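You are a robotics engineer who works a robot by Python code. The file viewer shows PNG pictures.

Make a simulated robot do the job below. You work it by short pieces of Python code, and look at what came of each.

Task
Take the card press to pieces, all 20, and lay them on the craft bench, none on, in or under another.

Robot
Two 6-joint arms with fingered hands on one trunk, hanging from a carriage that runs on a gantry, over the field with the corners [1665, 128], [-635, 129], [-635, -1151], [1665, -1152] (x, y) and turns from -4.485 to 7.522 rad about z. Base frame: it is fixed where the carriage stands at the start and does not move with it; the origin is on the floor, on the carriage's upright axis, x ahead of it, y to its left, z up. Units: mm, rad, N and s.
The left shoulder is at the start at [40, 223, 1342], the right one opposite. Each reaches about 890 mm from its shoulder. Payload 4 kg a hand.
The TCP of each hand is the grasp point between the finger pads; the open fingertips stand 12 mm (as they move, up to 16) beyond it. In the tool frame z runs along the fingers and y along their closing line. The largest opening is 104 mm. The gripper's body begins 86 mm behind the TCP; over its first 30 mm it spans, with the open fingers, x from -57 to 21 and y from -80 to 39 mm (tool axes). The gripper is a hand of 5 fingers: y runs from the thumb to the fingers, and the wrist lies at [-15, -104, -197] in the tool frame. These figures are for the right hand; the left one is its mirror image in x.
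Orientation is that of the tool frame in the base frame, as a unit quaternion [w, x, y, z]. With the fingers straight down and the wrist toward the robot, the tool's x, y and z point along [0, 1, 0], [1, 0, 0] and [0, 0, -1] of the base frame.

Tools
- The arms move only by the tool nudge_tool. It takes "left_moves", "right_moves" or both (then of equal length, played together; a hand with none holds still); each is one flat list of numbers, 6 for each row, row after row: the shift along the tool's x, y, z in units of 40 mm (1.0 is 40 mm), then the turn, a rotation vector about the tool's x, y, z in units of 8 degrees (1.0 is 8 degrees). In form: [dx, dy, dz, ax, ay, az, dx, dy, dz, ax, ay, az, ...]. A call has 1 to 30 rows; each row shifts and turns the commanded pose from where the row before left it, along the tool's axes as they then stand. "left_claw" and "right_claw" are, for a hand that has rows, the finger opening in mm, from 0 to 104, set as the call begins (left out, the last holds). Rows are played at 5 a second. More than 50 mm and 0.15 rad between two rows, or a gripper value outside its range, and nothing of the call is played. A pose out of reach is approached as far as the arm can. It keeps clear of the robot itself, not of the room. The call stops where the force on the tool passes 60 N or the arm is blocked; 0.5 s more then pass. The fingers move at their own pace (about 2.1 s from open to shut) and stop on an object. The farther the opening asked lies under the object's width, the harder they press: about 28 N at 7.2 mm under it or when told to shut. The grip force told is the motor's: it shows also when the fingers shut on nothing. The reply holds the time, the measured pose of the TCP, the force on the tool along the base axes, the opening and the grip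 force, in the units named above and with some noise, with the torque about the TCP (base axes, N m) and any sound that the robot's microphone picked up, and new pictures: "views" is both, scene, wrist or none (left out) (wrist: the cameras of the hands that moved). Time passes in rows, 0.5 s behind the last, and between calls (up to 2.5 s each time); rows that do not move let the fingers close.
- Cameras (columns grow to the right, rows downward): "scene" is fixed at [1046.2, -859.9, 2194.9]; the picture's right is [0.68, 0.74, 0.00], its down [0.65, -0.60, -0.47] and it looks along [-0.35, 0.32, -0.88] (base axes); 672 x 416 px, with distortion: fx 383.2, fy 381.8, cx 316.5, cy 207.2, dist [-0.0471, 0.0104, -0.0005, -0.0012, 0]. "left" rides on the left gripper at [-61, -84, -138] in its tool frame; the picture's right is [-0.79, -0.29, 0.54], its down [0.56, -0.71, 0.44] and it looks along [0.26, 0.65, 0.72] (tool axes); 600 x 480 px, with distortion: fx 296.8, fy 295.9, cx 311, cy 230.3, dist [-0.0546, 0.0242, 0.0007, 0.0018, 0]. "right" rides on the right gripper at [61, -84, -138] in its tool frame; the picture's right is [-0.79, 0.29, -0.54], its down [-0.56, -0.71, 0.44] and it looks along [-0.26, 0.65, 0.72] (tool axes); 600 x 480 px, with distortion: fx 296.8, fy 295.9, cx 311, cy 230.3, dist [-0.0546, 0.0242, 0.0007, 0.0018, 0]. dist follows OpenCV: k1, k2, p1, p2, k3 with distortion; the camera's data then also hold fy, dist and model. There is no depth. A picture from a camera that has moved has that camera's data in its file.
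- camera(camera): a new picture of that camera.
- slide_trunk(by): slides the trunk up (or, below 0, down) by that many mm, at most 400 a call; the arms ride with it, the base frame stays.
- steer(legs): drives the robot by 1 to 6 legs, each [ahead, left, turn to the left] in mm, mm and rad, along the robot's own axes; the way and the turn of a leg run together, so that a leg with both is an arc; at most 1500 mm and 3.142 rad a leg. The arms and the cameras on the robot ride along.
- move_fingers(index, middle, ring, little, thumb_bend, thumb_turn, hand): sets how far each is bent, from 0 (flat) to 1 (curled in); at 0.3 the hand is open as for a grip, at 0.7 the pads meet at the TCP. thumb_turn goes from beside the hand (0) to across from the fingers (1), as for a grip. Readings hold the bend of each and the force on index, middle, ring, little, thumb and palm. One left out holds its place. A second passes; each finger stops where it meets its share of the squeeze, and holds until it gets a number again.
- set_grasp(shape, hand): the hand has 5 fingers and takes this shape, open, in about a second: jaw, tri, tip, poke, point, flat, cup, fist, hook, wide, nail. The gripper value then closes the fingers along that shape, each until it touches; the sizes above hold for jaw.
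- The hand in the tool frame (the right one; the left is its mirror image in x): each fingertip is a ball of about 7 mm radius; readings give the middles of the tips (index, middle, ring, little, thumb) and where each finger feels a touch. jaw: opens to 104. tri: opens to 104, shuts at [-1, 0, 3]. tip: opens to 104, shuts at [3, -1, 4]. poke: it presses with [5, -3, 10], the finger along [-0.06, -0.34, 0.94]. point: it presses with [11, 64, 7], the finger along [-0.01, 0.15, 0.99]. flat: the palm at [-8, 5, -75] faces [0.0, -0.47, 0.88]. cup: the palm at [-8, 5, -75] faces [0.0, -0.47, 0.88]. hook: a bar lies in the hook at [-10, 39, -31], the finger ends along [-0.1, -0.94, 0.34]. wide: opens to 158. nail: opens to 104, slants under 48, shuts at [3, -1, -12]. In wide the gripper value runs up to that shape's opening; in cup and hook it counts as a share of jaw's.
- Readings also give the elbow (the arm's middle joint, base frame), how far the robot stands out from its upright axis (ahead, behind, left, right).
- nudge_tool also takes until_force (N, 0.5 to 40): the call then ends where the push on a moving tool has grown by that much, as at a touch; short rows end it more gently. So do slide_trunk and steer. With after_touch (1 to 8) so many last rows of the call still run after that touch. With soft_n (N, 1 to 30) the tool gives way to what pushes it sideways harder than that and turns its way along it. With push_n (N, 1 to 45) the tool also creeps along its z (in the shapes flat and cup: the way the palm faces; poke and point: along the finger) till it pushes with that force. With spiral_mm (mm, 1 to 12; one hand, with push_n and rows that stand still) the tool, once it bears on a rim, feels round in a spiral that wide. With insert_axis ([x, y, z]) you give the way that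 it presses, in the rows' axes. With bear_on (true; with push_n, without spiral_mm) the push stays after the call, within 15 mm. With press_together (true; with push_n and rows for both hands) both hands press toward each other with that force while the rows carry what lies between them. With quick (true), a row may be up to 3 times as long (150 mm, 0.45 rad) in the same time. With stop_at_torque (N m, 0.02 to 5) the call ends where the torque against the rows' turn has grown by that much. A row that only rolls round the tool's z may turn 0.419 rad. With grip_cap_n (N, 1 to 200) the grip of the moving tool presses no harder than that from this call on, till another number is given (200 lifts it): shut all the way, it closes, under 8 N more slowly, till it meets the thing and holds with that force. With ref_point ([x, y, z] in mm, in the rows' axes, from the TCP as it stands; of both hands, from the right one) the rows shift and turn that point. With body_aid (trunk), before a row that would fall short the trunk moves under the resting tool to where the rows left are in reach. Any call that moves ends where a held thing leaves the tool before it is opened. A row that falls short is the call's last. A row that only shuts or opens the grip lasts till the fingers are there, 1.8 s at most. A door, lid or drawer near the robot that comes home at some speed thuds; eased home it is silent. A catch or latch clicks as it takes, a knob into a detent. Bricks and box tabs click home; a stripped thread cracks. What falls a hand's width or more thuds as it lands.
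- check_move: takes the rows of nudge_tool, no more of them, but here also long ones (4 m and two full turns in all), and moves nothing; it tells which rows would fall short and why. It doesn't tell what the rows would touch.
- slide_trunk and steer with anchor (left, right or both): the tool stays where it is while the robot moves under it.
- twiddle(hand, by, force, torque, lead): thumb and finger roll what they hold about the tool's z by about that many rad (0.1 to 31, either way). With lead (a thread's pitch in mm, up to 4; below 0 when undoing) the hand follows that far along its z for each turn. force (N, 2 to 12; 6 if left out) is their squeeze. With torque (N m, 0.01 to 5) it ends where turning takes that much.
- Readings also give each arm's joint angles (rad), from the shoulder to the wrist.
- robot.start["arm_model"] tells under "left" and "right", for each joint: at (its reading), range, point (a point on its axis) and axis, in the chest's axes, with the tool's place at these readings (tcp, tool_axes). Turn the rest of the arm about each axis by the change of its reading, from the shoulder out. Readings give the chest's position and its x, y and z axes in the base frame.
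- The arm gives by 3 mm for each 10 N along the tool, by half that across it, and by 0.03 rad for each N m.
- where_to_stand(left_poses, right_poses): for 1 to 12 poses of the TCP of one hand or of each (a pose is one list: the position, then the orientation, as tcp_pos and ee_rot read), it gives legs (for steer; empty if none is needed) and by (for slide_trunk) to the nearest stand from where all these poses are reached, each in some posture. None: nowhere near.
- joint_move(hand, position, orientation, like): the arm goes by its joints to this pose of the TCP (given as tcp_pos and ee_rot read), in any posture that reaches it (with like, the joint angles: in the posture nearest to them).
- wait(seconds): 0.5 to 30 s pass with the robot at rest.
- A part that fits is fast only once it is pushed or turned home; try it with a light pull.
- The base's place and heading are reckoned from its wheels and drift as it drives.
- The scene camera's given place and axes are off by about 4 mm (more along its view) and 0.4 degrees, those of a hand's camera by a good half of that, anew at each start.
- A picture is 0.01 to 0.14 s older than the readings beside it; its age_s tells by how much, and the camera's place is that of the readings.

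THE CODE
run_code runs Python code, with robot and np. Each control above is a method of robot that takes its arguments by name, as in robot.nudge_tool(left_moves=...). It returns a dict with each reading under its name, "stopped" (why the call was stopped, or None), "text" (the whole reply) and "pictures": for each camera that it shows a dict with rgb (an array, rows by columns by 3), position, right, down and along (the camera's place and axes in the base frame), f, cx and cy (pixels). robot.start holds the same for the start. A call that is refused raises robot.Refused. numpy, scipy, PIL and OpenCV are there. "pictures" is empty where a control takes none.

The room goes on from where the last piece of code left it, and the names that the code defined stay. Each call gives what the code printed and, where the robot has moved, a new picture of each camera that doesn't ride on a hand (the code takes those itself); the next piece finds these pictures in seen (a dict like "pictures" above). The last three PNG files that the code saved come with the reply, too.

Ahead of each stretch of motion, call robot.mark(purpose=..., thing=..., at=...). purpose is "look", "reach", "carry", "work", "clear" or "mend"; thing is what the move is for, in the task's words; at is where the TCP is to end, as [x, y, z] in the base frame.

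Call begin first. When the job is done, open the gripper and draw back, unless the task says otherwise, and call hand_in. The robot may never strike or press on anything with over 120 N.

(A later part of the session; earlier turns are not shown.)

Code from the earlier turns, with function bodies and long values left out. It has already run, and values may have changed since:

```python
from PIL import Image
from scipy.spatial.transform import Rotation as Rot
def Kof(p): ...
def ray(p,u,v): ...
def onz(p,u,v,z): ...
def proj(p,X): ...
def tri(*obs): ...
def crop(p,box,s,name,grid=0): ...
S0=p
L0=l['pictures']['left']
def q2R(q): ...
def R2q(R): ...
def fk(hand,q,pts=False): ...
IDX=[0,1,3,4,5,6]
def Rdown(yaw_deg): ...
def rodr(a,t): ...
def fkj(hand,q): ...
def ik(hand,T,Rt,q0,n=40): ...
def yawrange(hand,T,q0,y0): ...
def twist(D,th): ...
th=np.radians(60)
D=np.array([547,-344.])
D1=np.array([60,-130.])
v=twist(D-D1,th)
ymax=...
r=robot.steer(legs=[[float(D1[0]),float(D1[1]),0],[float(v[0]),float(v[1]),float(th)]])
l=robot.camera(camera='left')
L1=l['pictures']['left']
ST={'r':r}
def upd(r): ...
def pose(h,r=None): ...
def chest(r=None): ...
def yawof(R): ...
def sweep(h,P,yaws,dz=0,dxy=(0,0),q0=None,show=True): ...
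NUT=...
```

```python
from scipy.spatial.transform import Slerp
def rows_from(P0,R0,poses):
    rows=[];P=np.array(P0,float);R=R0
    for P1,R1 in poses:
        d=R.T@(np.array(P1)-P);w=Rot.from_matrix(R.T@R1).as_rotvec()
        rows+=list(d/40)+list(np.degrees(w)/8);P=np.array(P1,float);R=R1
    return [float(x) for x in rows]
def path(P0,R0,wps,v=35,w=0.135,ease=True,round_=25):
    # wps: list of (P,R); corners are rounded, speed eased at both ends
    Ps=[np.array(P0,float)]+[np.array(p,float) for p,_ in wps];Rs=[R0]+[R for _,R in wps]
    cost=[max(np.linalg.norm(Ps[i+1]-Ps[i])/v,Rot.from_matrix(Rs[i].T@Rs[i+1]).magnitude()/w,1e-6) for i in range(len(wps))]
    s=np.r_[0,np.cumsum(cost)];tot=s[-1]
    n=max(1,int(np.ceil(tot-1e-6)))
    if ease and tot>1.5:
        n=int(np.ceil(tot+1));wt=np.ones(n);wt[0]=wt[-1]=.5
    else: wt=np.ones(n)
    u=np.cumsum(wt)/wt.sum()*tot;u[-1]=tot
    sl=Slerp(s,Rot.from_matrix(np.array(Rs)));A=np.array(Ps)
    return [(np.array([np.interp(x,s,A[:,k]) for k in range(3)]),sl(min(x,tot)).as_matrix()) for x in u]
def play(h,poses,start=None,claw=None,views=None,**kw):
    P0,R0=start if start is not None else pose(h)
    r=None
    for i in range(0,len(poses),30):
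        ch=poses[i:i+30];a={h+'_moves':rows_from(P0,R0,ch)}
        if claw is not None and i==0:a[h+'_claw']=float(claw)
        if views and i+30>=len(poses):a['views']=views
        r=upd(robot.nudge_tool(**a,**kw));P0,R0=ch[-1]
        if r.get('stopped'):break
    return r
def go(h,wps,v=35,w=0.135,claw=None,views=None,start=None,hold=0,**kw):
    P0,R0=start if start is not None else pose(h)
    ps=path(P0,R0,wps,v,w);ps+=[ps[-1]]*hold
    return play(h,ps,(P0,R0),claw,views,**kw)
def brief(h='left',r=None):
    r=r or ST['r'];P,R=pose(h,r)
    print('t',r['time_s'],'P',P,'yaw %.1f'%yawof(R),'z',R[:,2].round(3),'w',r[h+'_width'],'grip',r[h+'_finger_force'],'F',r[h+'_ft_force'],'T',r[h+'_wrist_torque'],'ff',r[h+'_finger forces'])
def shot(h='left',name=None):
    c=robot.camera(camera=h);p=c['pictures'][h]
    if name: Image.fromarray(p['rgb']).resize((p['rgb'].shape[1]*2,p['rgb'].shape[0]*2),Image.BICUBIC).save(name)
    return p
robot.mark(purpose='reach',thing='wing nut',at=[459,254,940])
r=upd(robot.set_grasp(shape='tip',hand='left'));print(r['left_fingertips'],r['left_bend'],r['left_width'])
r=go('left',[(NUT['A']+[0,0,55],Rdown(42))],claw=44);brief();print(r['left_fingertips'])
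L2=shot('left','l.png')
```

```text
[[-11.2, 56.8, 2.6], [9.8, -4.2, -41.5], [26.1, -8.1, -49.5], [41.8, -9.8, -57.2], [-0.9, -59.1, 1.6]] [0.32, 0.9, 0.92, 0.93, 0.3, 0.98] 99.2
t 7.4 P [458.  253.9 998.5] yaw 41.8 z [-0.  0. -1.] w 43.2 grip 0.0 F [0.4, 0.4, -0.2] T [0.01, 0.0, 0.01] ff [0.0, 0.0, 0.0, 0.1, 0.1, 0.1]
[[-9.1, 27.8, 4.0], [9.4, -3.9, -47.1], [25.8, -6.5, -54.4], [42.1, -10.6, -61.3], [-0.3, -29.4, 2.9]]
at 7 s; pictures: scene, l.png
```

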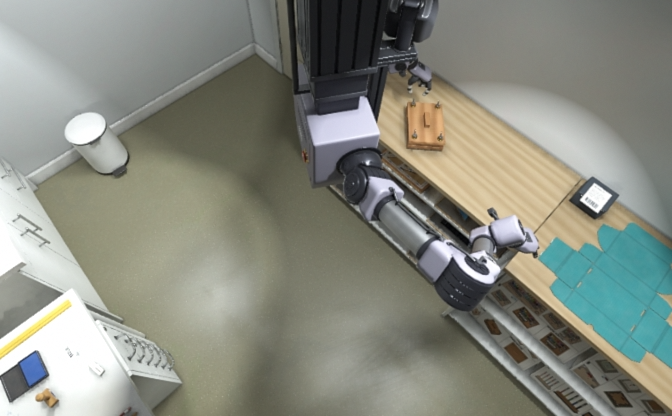

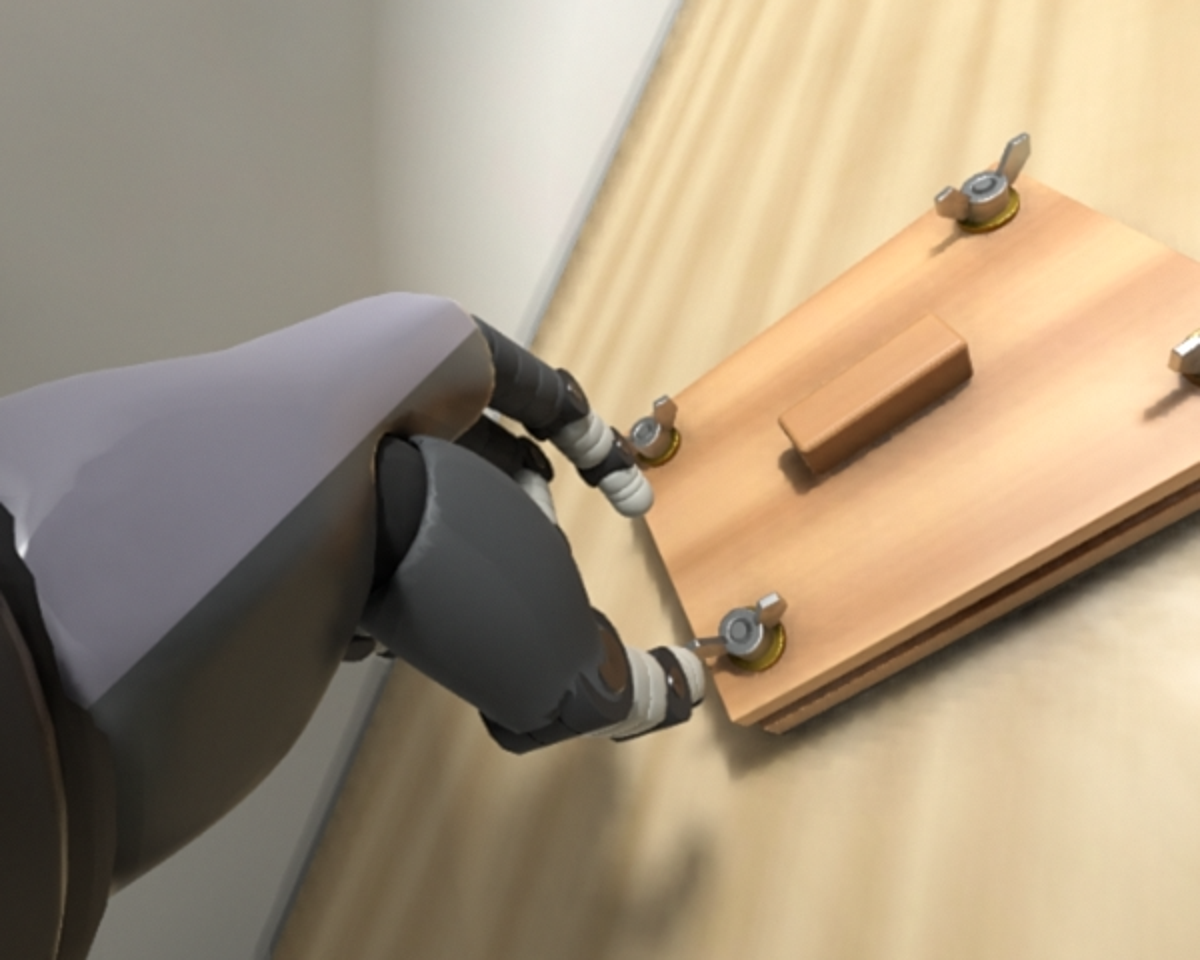

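```python
crop(L2,(330,280,440,390),9,'a.png',10)
crop(L2,(450,50,540,130),10,'b.png',10)
crop(L2,(440,150,600,340),5,'c.png',10)
```

```text
at 7 s; pictures: a.png, b.png, c.png
```

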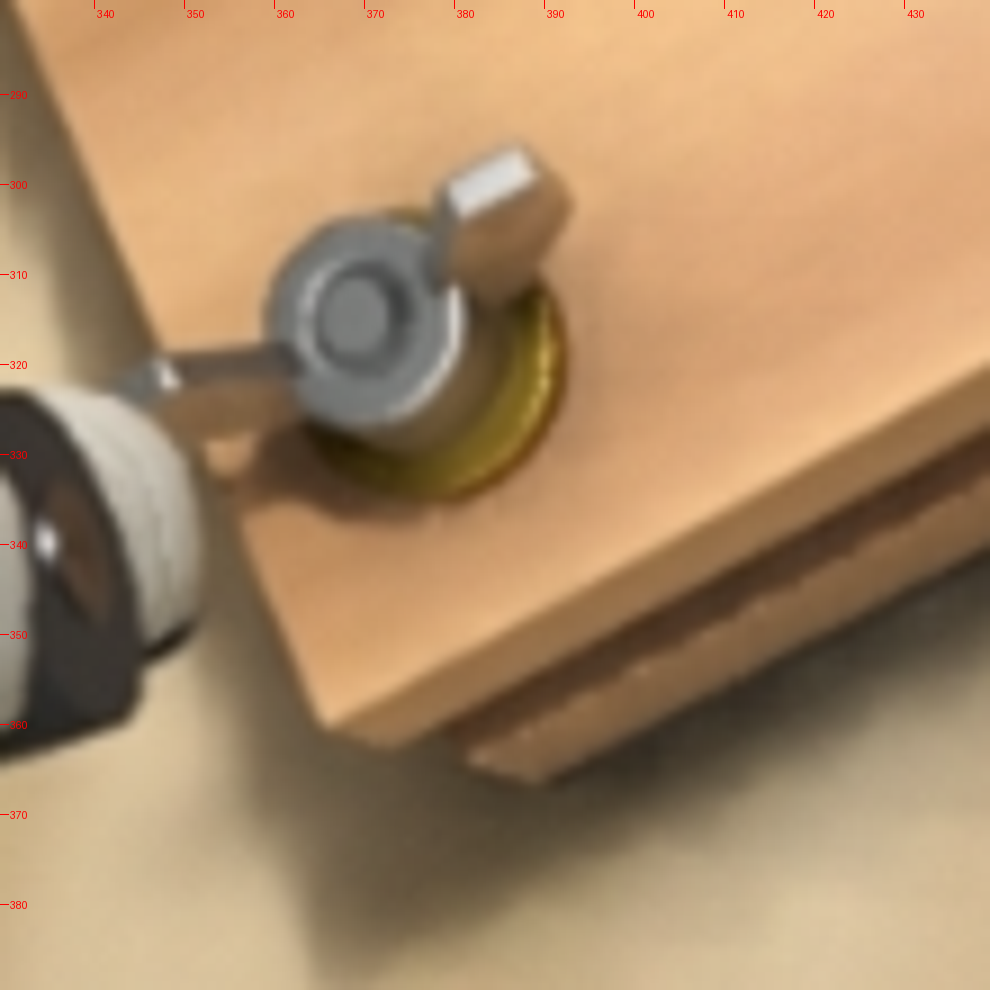

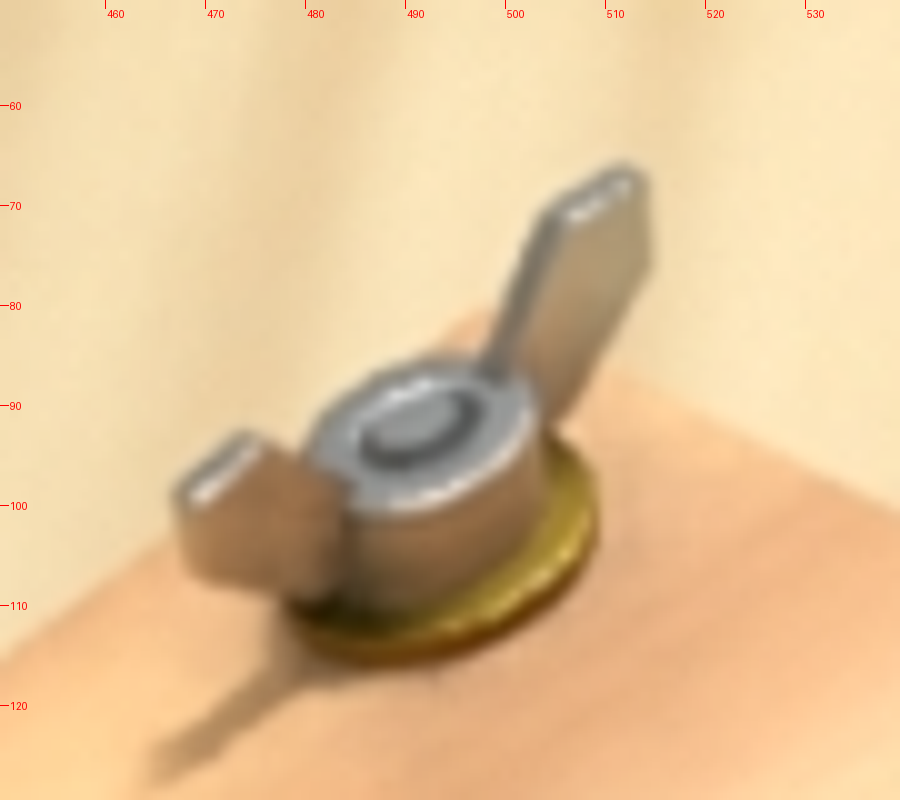

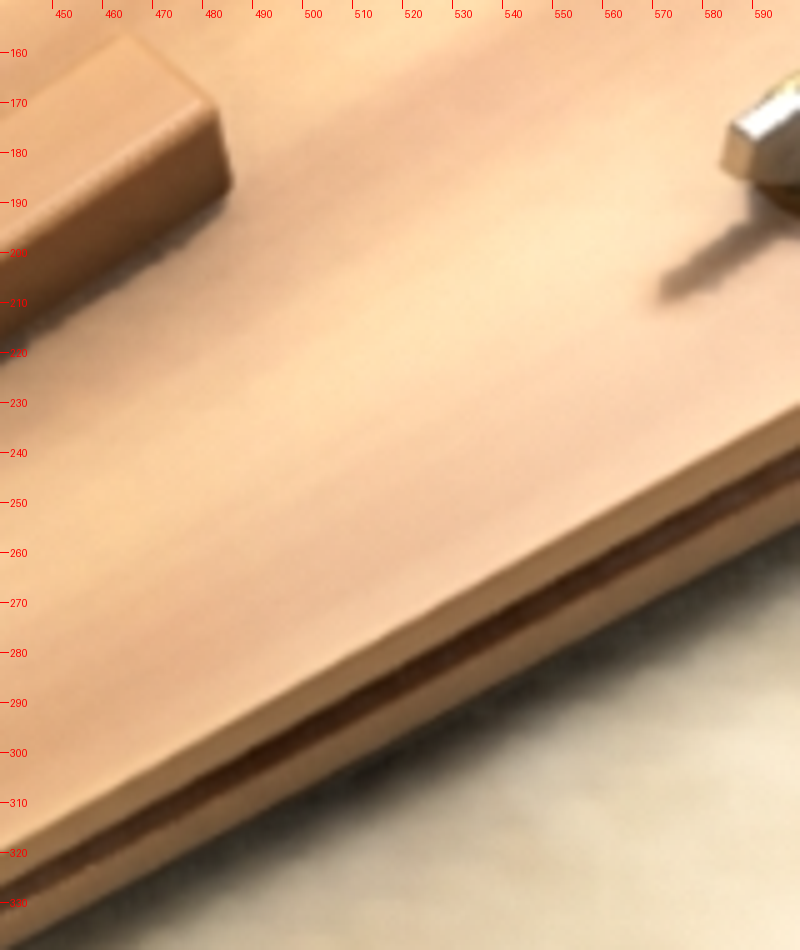

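```python
crop(L2,(285,185,355,270),10,'a.png',10)
XA,e=tri((L2,369.7,315.2),(L1,551.5,448.8));print('A',XA,e)
XB,e=tri((L2,322.5,216),(L1,507.0,333.7),(L0,545.5,356.3));print('B',XB,e)
XC,e=tri((L2,491.5,92.8),(L0,572,213.3));print('C',XC,e)
cA,e=tri((L2,365.7,360),(L1,535,474));print('cornerA',cA,e)
def zat(p,u,v,xy):
    o,d=ray(p,u,v);t=((np.array(xy[:2])-o[:2])@d[:2])/(d[:2]@d[:2]);X=o+t*d
    return round(X[2],1),round(float(np.linalg.norm(X[:2]-xy[:2])),2)
for uv in [(365.7,360),(373.5,362.5),(381.3,364.3),(389.3,366.3)]: print(uv,zat(L2,*uv,cA))
print('wing A tips',tri((L2,387.7,297.3),(L1,578.5,451.5)))
print('washer A',[onz(L2,u,v,932) for u,v in [(391.5,319),(378,334),(373,302.7)]])
print('hub A',[onz(L2,u,v,XA[2]) for u,v in [(381,315),(358.7,315),(370,303.3),(369.5,327)]])
h1,e=tri((L2,390,209),(L1,585.5,369.5));print('handle',h1,e)
P,R=pose('left')
for t in np.array(ST['r']['left_fingertips'])[[0,4]]: print(proj(L2,P+R@t))
print(L2['position'],P+R@[-61,-84,-138])
```

```text
A [461.12 251.39 934.99] [0.5, 0.5]
B [540.06 322.7  936.01] [0.44, 1.56, 1.21]
C [657.62 193.88 937.24] [0.64, 0.64]
cornerA [430.75 252.89 919.57] [0.59, 0.59]
(365.7, 360) (np.float64(919.2), 0.57)
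(373.5, 362.5) (np.float64(904.5), 0.37)
(381.3, 364.3) (np.float64(888.5), 0.66)
(389.3, 366.3) (np.float64(870.2), 0.87)
wing A tips (array([473.97, 236.87, 946.05]), [0.85, 0.85])
washer A [array([463.1 , 236.12, 932.  ]), array([450.77, 243.06, 932.  ]), array([471.38, 252.62, 932.  ])]
hub A [array([463.66, 242.98, 934.99]), array([459.77, 259.68, 934.99]), array([469.98, 253.36, 934.99]), array([453.57, 249.12, 934.99])]
handle [544.32 254.47 941.35] [1.16, 1.16]
[[320.12 251.75]]
[[339.72 344.36]]
[ 437.3  154.8 1136.3] [ 436.25  152.06 1136.25]
at 7 s; pictures: a.png
```

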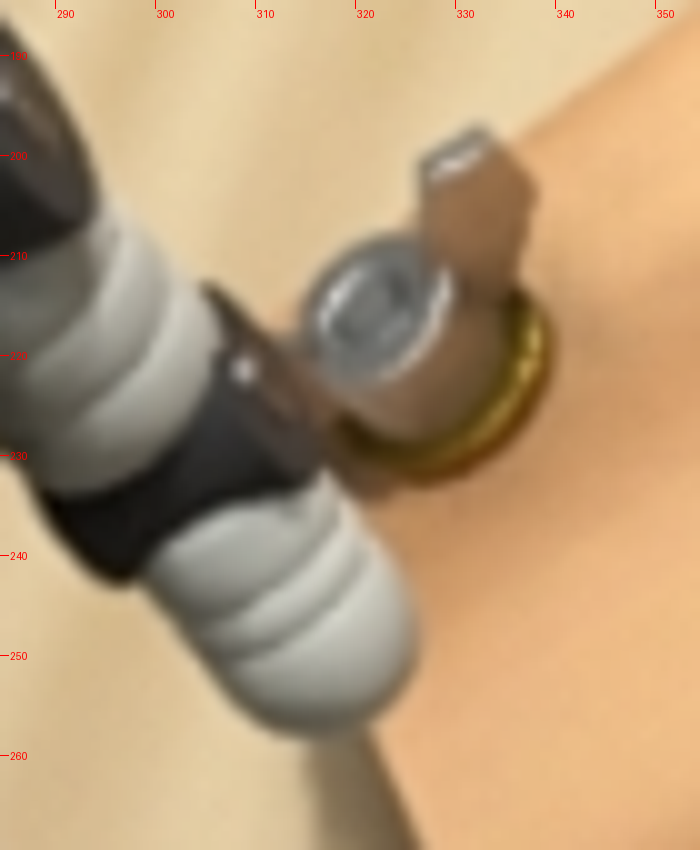

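```python
for i in range(4):
    c=robot.camera(camera='left')
    p=c['pictures']['left']
    if i==0: print(c['text'])
    if 'left_tcp_pos' in c:
        P,R=pose('left',c);C=np.stack([p['right'],p['down'],p['along']],1)
        print(c['time_s'],P,c['left_ee_rot'],p['position'],R.T@(p['position']-P),(R.T@C).T.round(3).tolist(),c['left_fingertips'][0],c['left_fingertips'][4])
L3=p
crop(L3,(270,190,400,390),5,'a.png',10)
```

```text
taken
at 7 s; pictures: a.png
```

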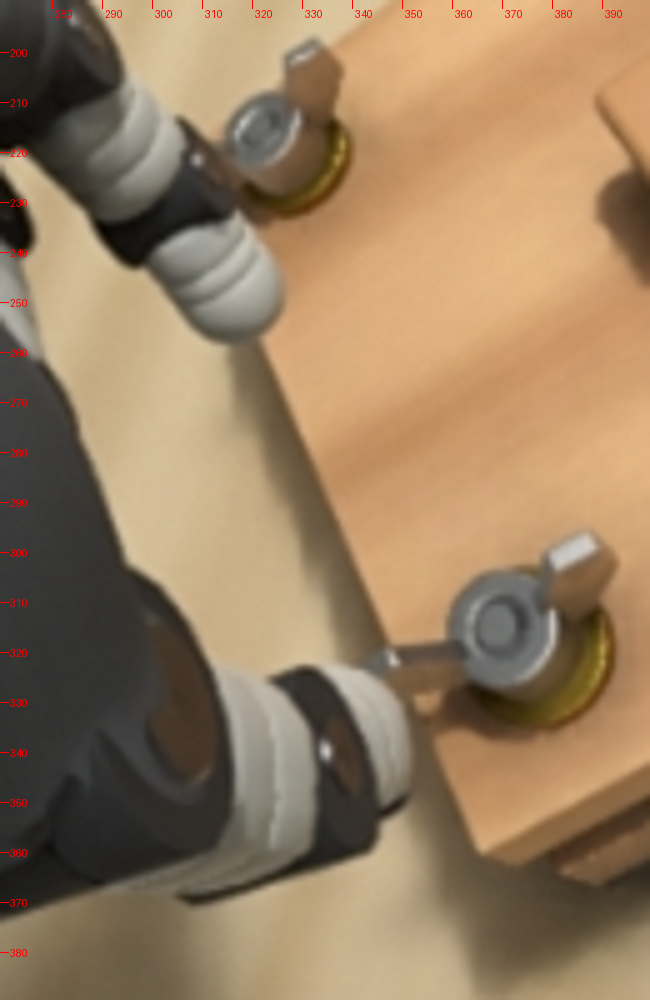

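```python
def Cm(p): return np.stack([p['right'],p['down'],p['along']],1).astype(float)
P,R=pose('left',robot.start);MT=R.T@(L0['position']-P);MR=R.T@Cm(L0);print(MT,MR.T.round(4))
P,R=pose('left');print(R.T@(L2['position']-P),(R.T@Cm(L2)).T.round(4));print(L2['position'],L3['position'],ST['r']['left_ee_rot'])
def tcp_from_cam(p):
    U,_,Vt=np.linalg.svd(Cm(p)@MR.T);R=U@Vt
    return p['position']-R@MT,R
for p in (L1,L2,L3):
    P,R=tcp_from_cam(p);print(P,yawof(R),R[:,2].round(4))
P,R=tcp_from_cam(L3)
for t in np.array(ST['r']['left_fingertips'])[[0,4]]: print(proj(L3,P+R@t))
q=ST['r']['left_joint angles'];c,C=chest();t,Rt=fk('left',q);print(c+C@t)
```

```text
[ -60.8   -84.3  -138.43] [[-0.79 -0.29  0.54]
 [ 0.56 -0.71  0.43]
 [ 0.26  0.65  0.72]]
[ -59.65  -81.39 -138.04] [[-0.79 -0.29  0.54]
 [ 0.56 -0.71  0.44]
 [ 0.26  0.65  0.72]]
[ 437.3  154.8 1136.3] [ 437.3  154.8 1136.3] [-0.001, 0.408, 0.913, 0.001]
[ 474.13  381.95 1211.9 ] 59.97556295771933 [ 0. -0. -1.]
[459.91 256.61 998.13] 41.89974063077048 [ 0.  0. -1.]
[459.91 256.61 998.13] 41.89974063077048 [ 0.  0. -1.]
[[317.81 248.7 ]]
[[336.84 339.21]]
[458.52 254.81 997.99]
at 7 s; pictures: none, as the robot has not moved
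```

```python
c=robot.check_move(left_moves=[0,0,1,0,0,0]);print(c['text'])
r=upd(robot.wait(seconds=0.5));print(r['text'])
p=shot();print(tcp_from_cam(p)[0])
```

```text
every row is in reach
left fingertips at the last pose, as now bent (base frame): [[484.0, 267.0, 955.0], [448.0, 259.0, 1006.0], [435.0, 269.0, 1014.0], [422.0, 279.0, 1020.0], [436.0, 234.0, 956.0]]
time_s: 8.0
left_tcp_pos: [457.7, 253.9, 998.5]
left_ee_rot: [0.001, 0.406, 0.914, 0.001]
left_ft_force: [0.3, -0.6, 0.1]
left_mean force: [-0.28, 0.25, 0.07]
left_wrist_torque: [0.0, -0.03, -0.04]
left_width: 43.2
left_finger_force: 0.0
left_shape: tip
left_bend: [0.54, 0.93, 0.95, 0.96, 0.54, 1.0]
left_finger forces: [0.1, 0.0, 0.0, 0.0, 0.1, 0.1]
left_fingertips: [[-9.1, 27.8, 4.0], [9.4, -3.9, -47.1], [25.8, -6.5, -54.4], [42.1, -10.6, -61.3], [-0.3, -29.4, 2.9]]
left_joint angles: [0.04, 0.717, 0.0, 2.1, 0.77, -1.351, 0.056]
left_elbow: [198.9, -50.8, 1083.6]
right_tcp_pos: [1123.5, -118.5, 1087.5]
right_ee_rot: [0.0, 0.258, 0.966, 0.0]
right_ft_force: [-0.9, -0.7, -0.1]
right_mean force: [-0.09, 0.3, 0.24]
right_wrist_torque: [0.02, -0.01, -0.01]
right_width: 103.5
right_finger_force: 0.1
right_shape: jaw
right_bend: [0.3, 0.3, 0.3, 0.3, 0.3, 0.98]
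right_finger forces: [0.0, 0.0, 0.1, 0.1, 0.0, 0.0]
right_fingertips: [[11.2, 57.8, 2.5], [-10.6, 58.5, 3.7], [-31.0, 59.6, 0.0], [-55.1, 54.7, -18.1], [-0.3, -58.6, 2.3]]
right_joint angles: [-0.565, 1.991, 0.0, 2.197, 0.639, -0.569, 1.457]
right_elbow: [1081.0, -490.8, 1443.7]
trunk travel left (down, up): [-675.0, 125.0]
robot x, y, heading: [545.7, -347.7, 1.046]
stands out: [563.0, 94.0, 527.0, 617.0]
chest position: [545.9, -344.7, 1342.6]
chest axes: [[0.5009, 0.8655, 0.0], [-0.8655, 0.5009, 0.0], [0.0, 0.0, 1.0]]
[459.59 256.58 998.12]
at 8 s; pictures: scene
```

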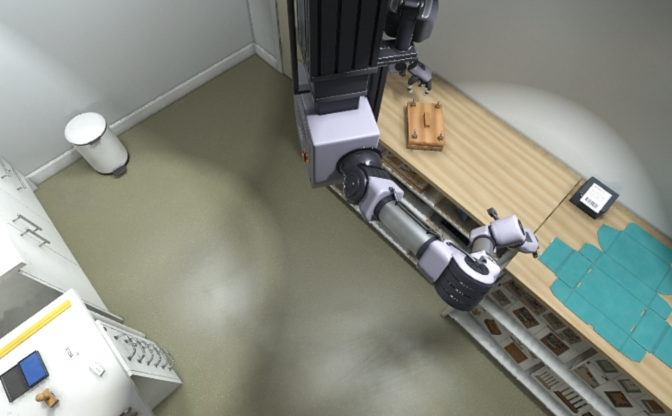

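```python
def own(p,r=None,h='left'):
    P,R=pose(h,r);q=dict(p);C=R@MR
    q.update(position=P+R@MT,right=C[:,0],down=C[:,1],along=C[:,2],tcp=P,R=R,given=p['position'],gC=Cm(p))
    return q
V2=own(L3)
nA=onz(V2,369.7+1,315.2+.7,935.5);print(nA)
PIV=np.array([-3.7,-0.8,0])
def at(n,yaw,z,piv=None):
    R=Rdown(yaw);return np.array([n[0],n[1],z])-R@(PIV if piv is None else piv),R
robot.mark(purpose='reach',thing='wing nut',at=[float(x) for x in at(nA,38,936)[0]])
r=go('left',[at(nA,38,948)],v=25,claw=34);brief();print(r['left_fingertips'])
V3=own(shot('left','l.png'))
crop(V3,(270,220,390,350),8,'a.png',10)
```

```text
[459.02 247.53 935.5 ]
t 9.3 P [458.1 251.3 947.3] yaw 38.2 z [-0.  0. -1.] w 32.4 grip 0.1 F [-0.1, 0.3, 0.7] T [0.01, -0.04, -0.01] ff [0.1, 0.0, 0.1, 0.0, 0.1, 0.1]
[[-8.3, 23.7, 4.2], [9.4, -3.9, -47.1], [25.6, -7.9, -54.8], [41.4, -9.5, -61.8], [-0.1, -25.3, 3.2]]
at 9 s; pictures: scene, l.png, a.png
```

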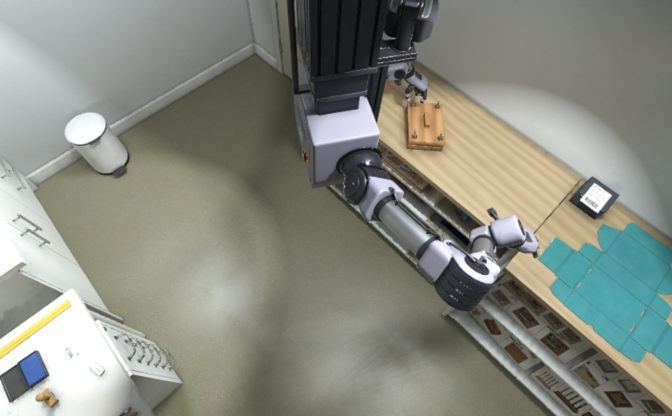

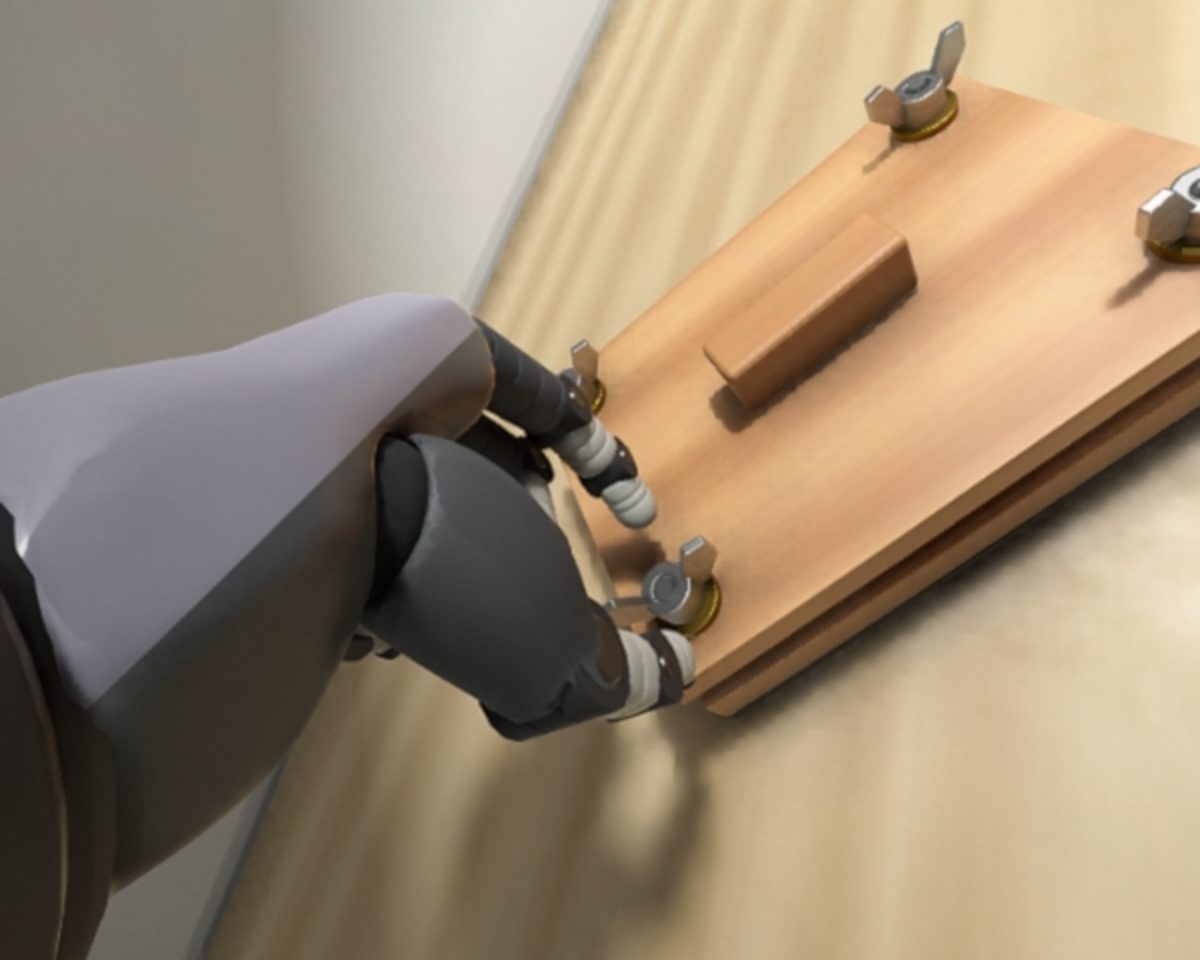

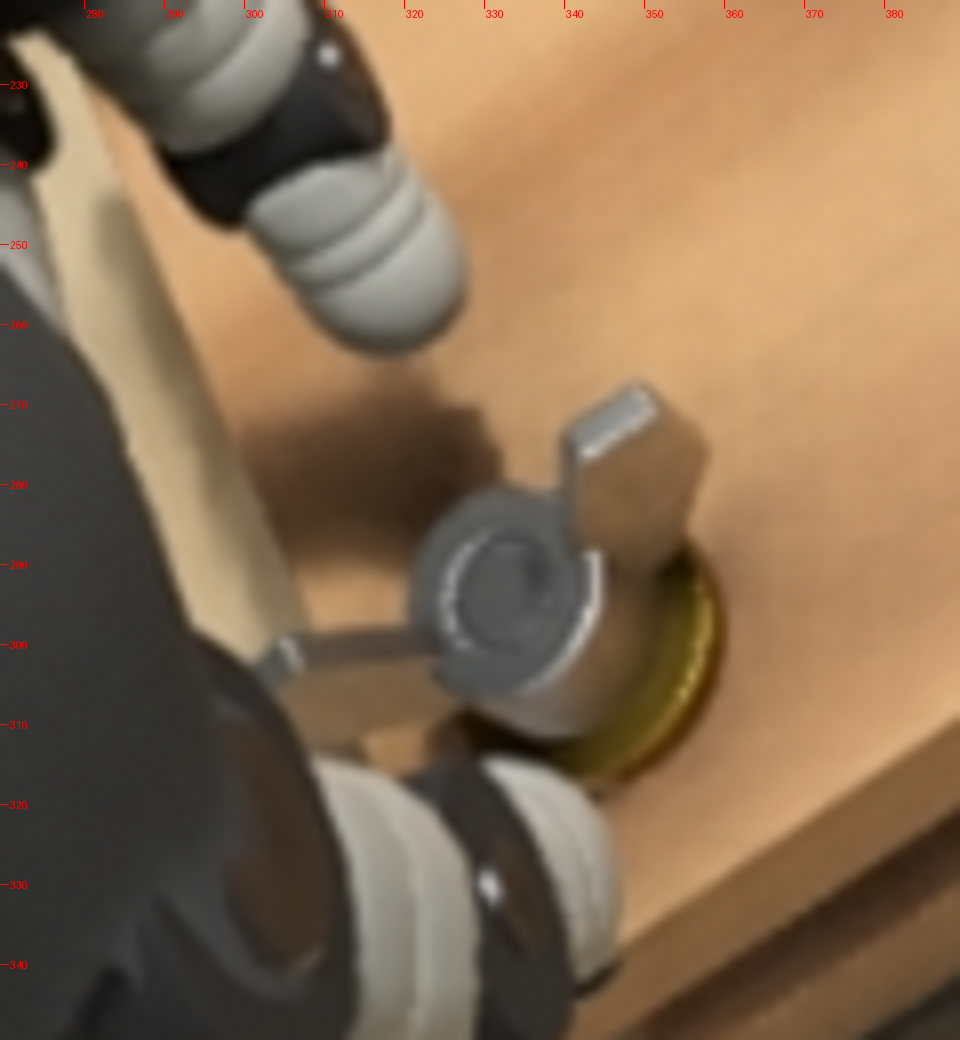

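```python
print(tri((V3,332.7,293.5),(V2,369.7,315.2)))
print(tri((V3,459.3,42.7),(V2,491.5,92.8)))
nA=onz(V3,332.7+1,293.5+.7,935.5);print(nA, V3['given']-V3['position'])
print(proj(V3,V3['tcp']+V3['R']@np.array(ST['r']['left_fingertips'])[0]),proj(V3,V3['tcp']+V3['R']@np.array(ST['r']['left_fingertips'])[4]))
r=go('left',[at(nA,38,926)],v=4,until_force=2.0);brief();print(r['text'][:900])
V4=own(shot('left','l.png'))
crop(V4,(270,220,390,350),8,'a.png',10)
```

```text
(array([459.93, 248.5 , 934.67]), [0.6, 0.6])
(array([666.77, 194.23, 926.72]), [0.11, 0.11])
[459.95 246.85 935.5 ] [-0.91  0.31  0.4 ]
[[318.94 254.4 ]] [[334.11 332.25]]
STOPPED: stopped in row 7 (left hand): the force on the tool changed by as much as was asked; the commanded pose now lies on the row's line, as far along as the tool got
t 11.4 P [458.7 250.7 929.6] yaw 37.7 z [ 0. -0. -1.] w 32.4 grip 0.1 F [0.0, 0.1, 1.4] T [-0.02, -0.02, -0.01] ff [0.7, 0.1, 0.0, 0.1, 0.1, 0.1]
time_s: 11.4
left_tcp_pos: [458.7, 250.7, 929.6]
left_ee_rot: [0.001, 0.441, 0.898, -0.001]
left_ft_force: [0.0, 0.1, 1.4]
left_wrist_torque: [-0.02, -0.02, -0.01]
left_width: 32.4
left_finger_force: 0.1
left_shape: tip
left_bend: [0.57, 0.93, 0.95, 0.96, 0.58, 1.0]
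left_finger forces: [0.7, 0.1, 0.0, 0.1, 0.1, 0.1]
left_fingertips: [[-8.2, 23.4, 3.6], [9.4, -3.9, -47.1], [25.6, -7.9, -54.8], [41.4, -9.5, -61.8], [-0.1, -25.3, 3.2]]
left_touch: [[-11.5, 23.7, 12.1], -, -, -, -]
left_joint angles: [-0.01, 0.613, 0.0, 1.97, 0.747, -1.246, -0.152]
left_elbow: [216.1, -77.6, 1059.3]
right_tcp_pos: [1123.5, -118.4, 1087.5]
right_ee_rot: [0.0, 0.258, 0.966, 0.0]
right_ft_force: [0.8, -0.2, 0.1]
right_wrist_torque: [0.02, 0.0, 0.01]
right_width: 103.5
right_finger_force: 0.0
right_shape: jaw
right_bend: [0.3, 0.3, 0.3, 0.3, 0.3, 0.98]
right_finger forces: [0.0, 0.0, 0.0, 0.0, 0.0, 0.0]
right_fi
at 11 s; pictures: scene, l.png, a.png
```

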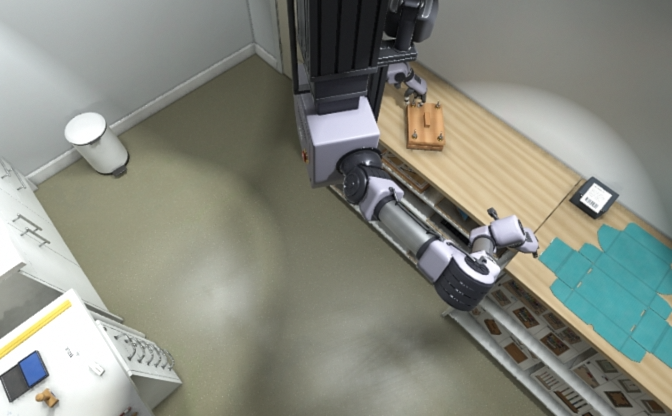

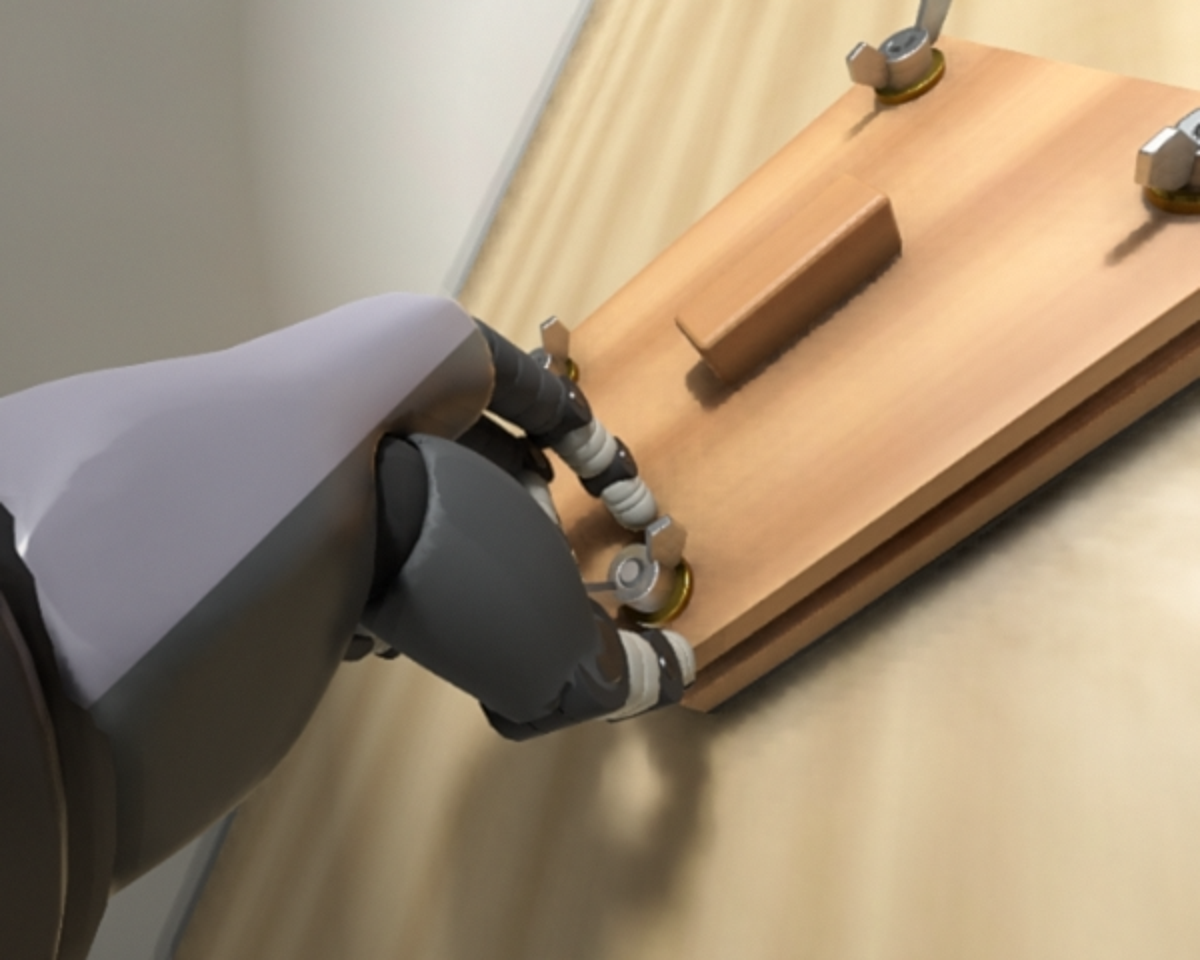

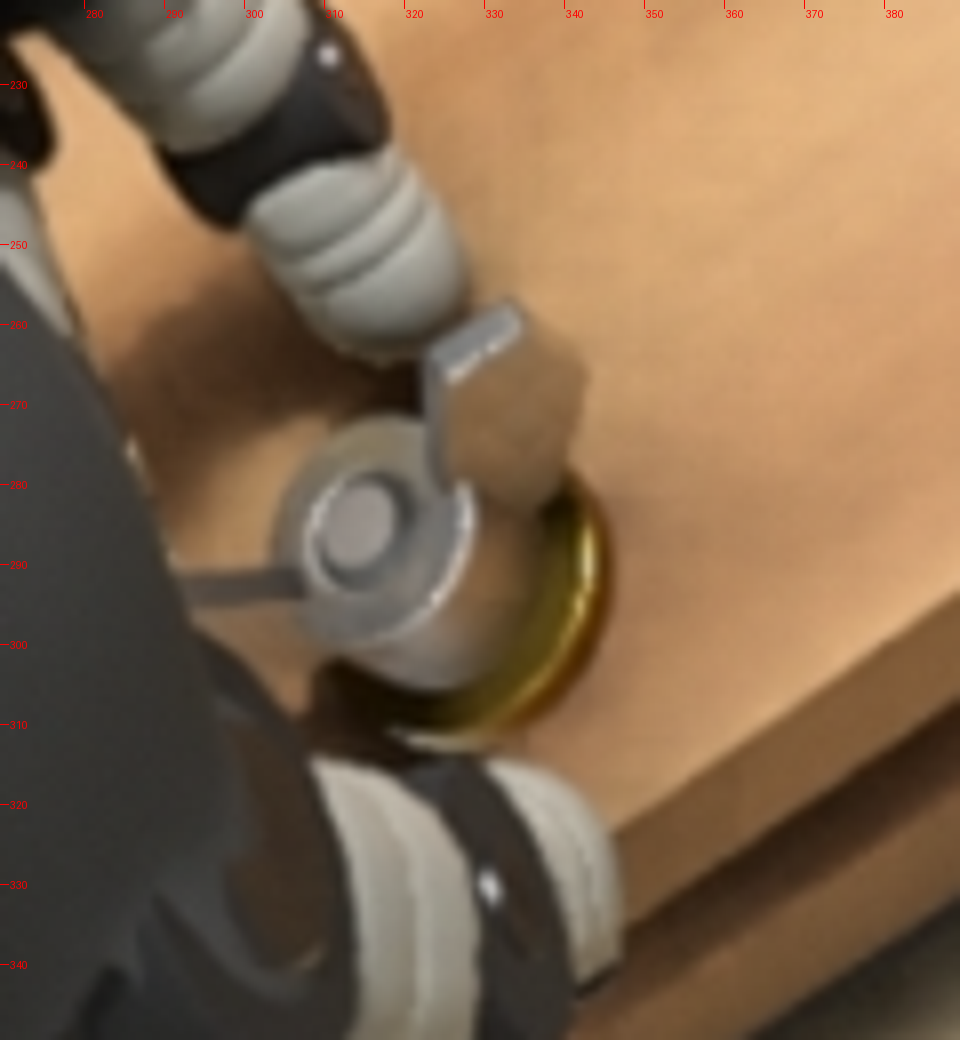

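```python
ZB=918.0;ZH=933.0
for V,uv in ((V2,(369.7,315.2)),(V3,(332.7,293.5)),(V4,(316.2,285.9))): print(onz(V,uv[0]+1,uv[1]+.7,ZH))
nA=onz(V4,317.2,286.6,ZH)
robot.mark(purpose='work',thing='wing nut',at=[float(x) for x in at(nA,38,932.5)[0]])
r=go('left',[at(nA,38,932.5)],claw=0,hold=3,grip_cap_n=20);brief();print(r['left_fingertips'],r['left_touch'] if 'left_touch' in r else None)
V5=own(shot('left'))
crop(V5,(270,220,390,350),8,'a.png',10)
```

```text
[459.31 248.72 933.  ]
[460.45 248.44 933.  ]
[460.33 248.35 933.  ]
t 12.6 P [456.7 250.9 931.1] yaw 38.2 z [ 0. -0. -1.] w 10.9 grip 19.7 F [0.3, -0.7, -0.8] T [-0.03, 0.01, 0.03] ff [7.1, 0.0, 0.0, 0.0, 6.6, 0.1]
[[-6.7, 13.6, 3.6], [10.5, -5.2, -48.7], [25.8, -6.6, -55.8], [42.8, -9.5, -62.5], [1.0, -12.0, 2.9]] [[-5.4, 8.2, 3.5], None, None, None, [-1.2, -7.0, 2.9]]
at 13 s; pictures: scene, a.png
```

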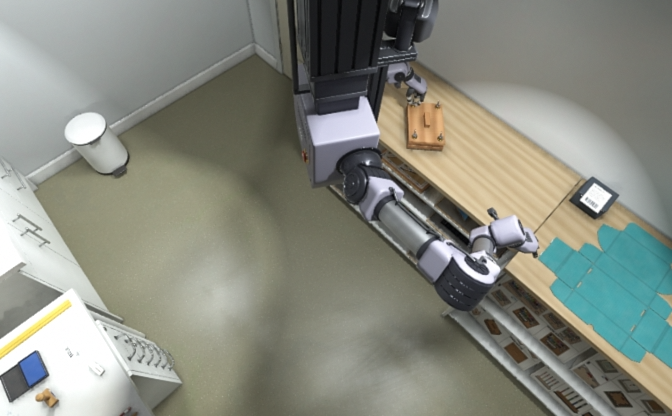

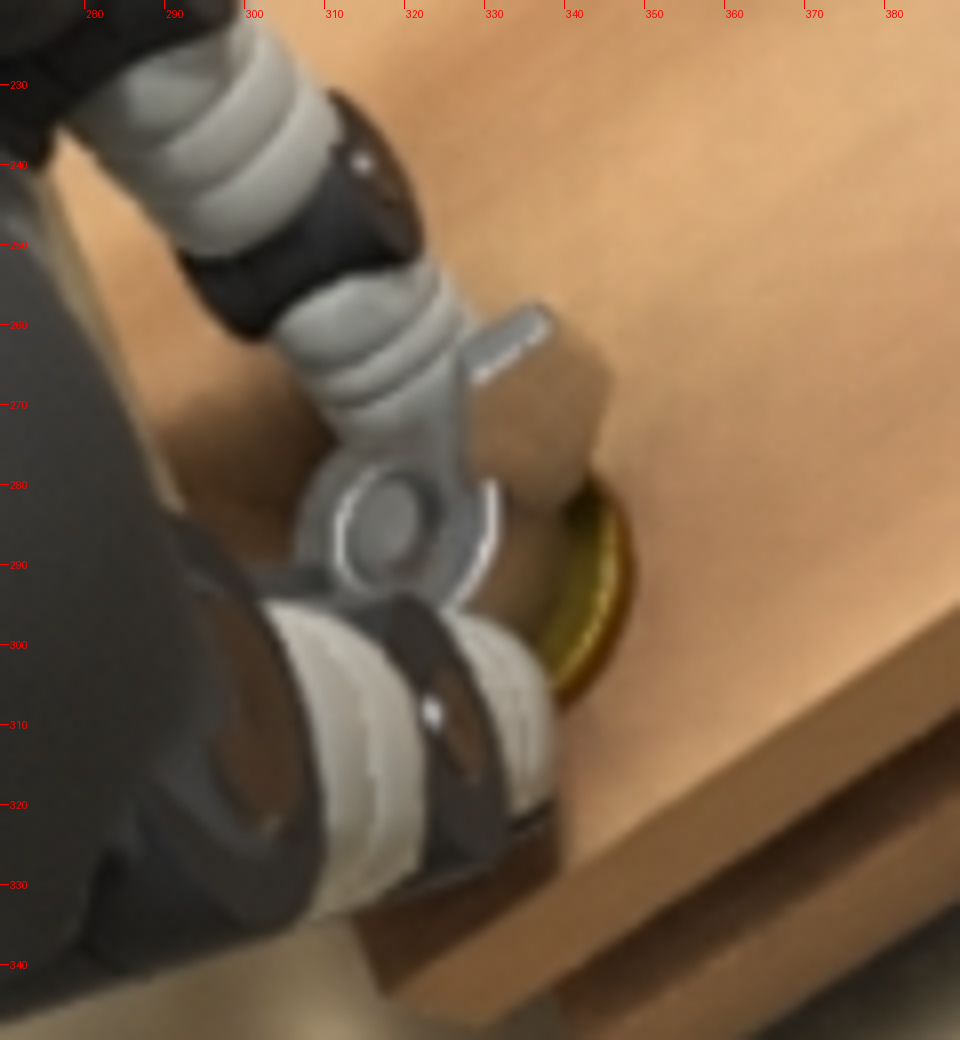

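```python
REF=[-3.5,0.5,0]
r=upd(robot.nudge_tool(left_moves=[0,0,0,0,0,-1]*4,ref_point=REF,stop_at_torque=0.5));brief();print(r['left_fingertips'],r.get('left_touch'));print([l for l in r['text'].split('\n') if 'sound' in l or 'hear' in l])
V6=own(shot('left','l.png'))
crop(V6,(270,220,390,350),8,'a.png',10)
```

```text
t 14.1 P [458.4 248.2 932.9] yaw 70.1 z [ 0.  0. -1.] w 9.9 grip 20.0 F [3.3, 1.2, 0.4] T [0.03, -0.03, -0.03] ff [21.3, 0.1, 0.0, 0.0, 18.4, 0.0]
[[-5.8, 11.6, 4.1], [10.2, -3.4, -58.9], [27.2, -4.6, -65.8], [43.1, -6.6, -71.7], [2.1, -11.7, 1.9]] [[-4.2, 7.5, 3.3], None, None, None, [0.5, -7.4, 1.6]]
[]
at 14 s; pictures: scene, l.png, a.png
```

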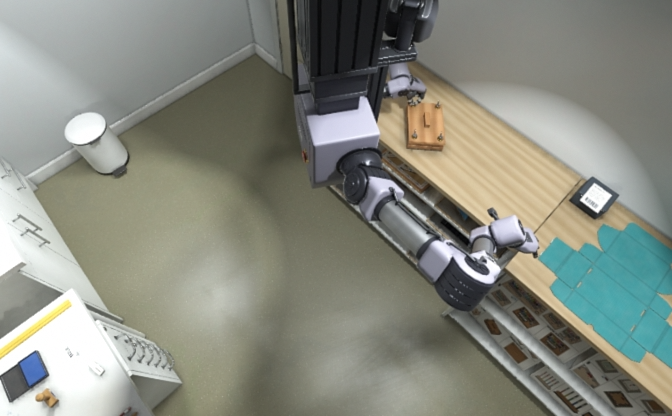

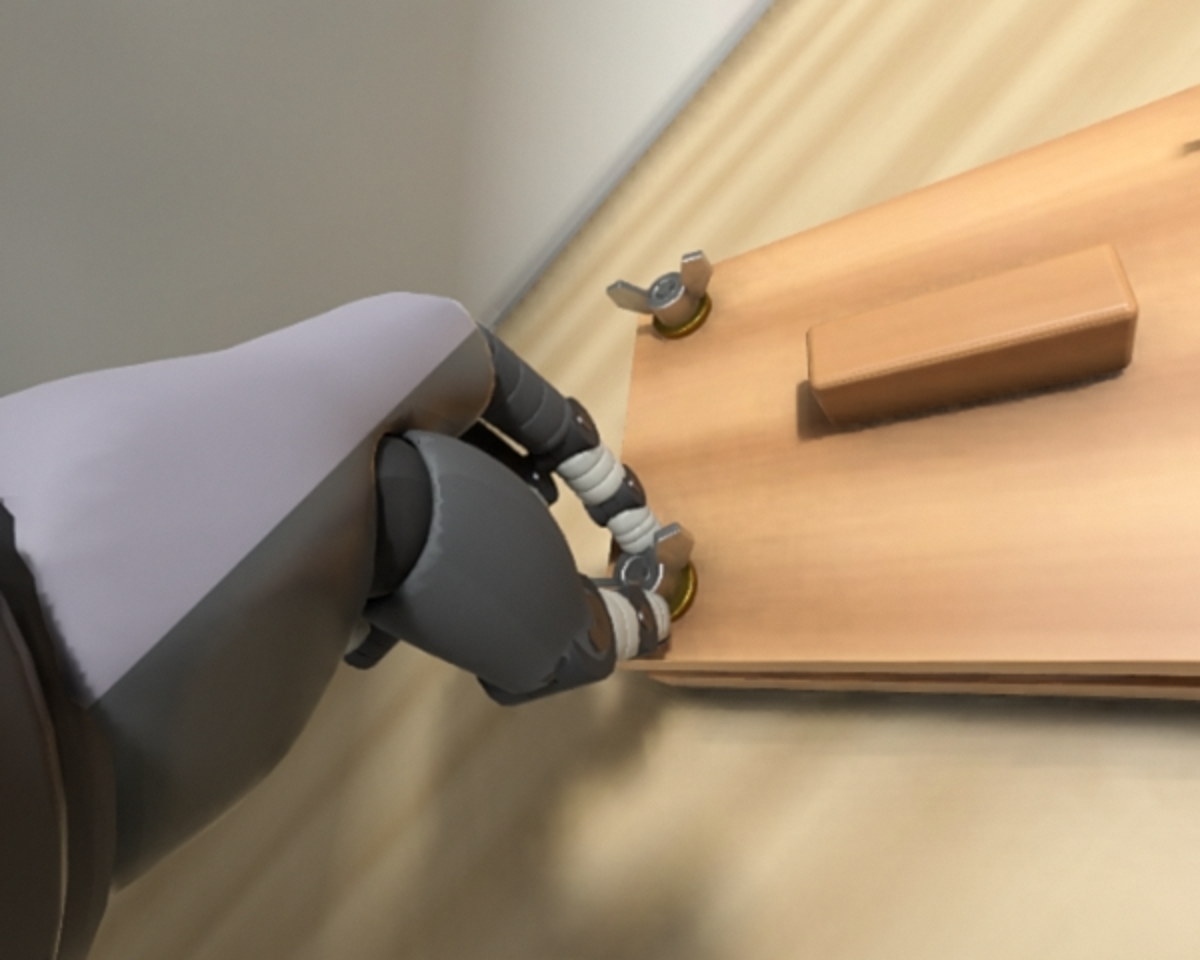

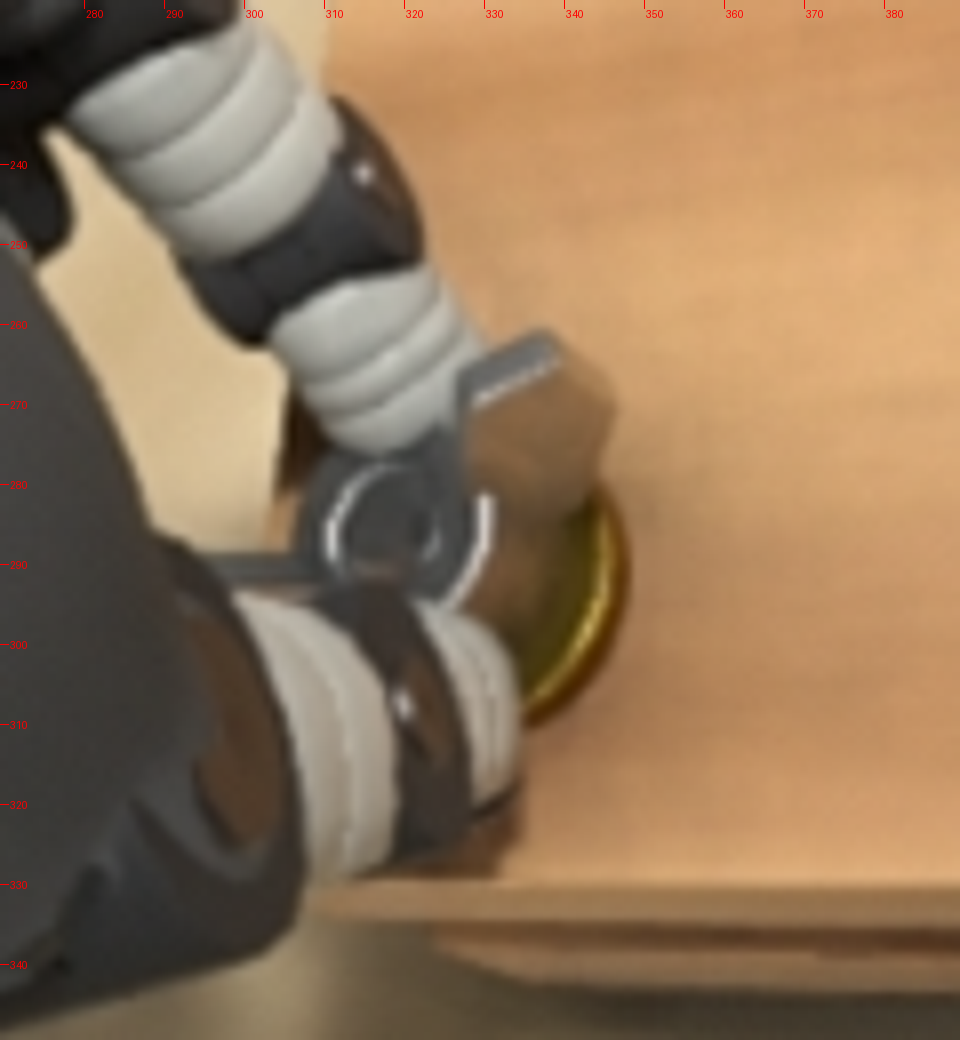

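```python
REF=[-2.5,0.3,0]
rows=[]
for a in (1.5,2.5,2.5,2.5,1.5): rows+=[0,0,-0.1/40,0,0,-a]
try:
    r=upd(robot.nudge_tool(left_moves=rows,ref_point=REF,stop_at_torque=0.5,grip_cap_n=10));brief();print(r['left_fingertips'],r.get('left_touch'))
except robot.Refused as e: print('refused',e)
V7=own(shot('left','l.png'))
crop(V7,(270,220,390,350),8,'a.png',10)
print(V7['given']-V7['position'],V6['given']-V6['position'])
```

```text
t 15.6 P [460.1 246.1 932.9] yaw 154.2 z [ 0.  0. -1.] w 9.9 grip 9.9 F [-0.3, 0.0, -0.1] T [0.02, 0.02, -0.04] ff [10.0, 0.0, 0.0, 0.0, 10.4, 0.0]
[[-7.2, 11.8, 5.0], [10.2, -3.4, -58.9], [27.2, -4.6, -65.8], [43.1, -6.6, -71.7], [-0.5, -12.7, 4.0]] [[-5.6, 7.2, 3.9], None, None, None, [-1.6, -8.3, 2.9]]
[-1.88  0.69 -0.95] [-1.23  1.22  1.14]
at 16 s; pictures: scene, l.png, a.png
```

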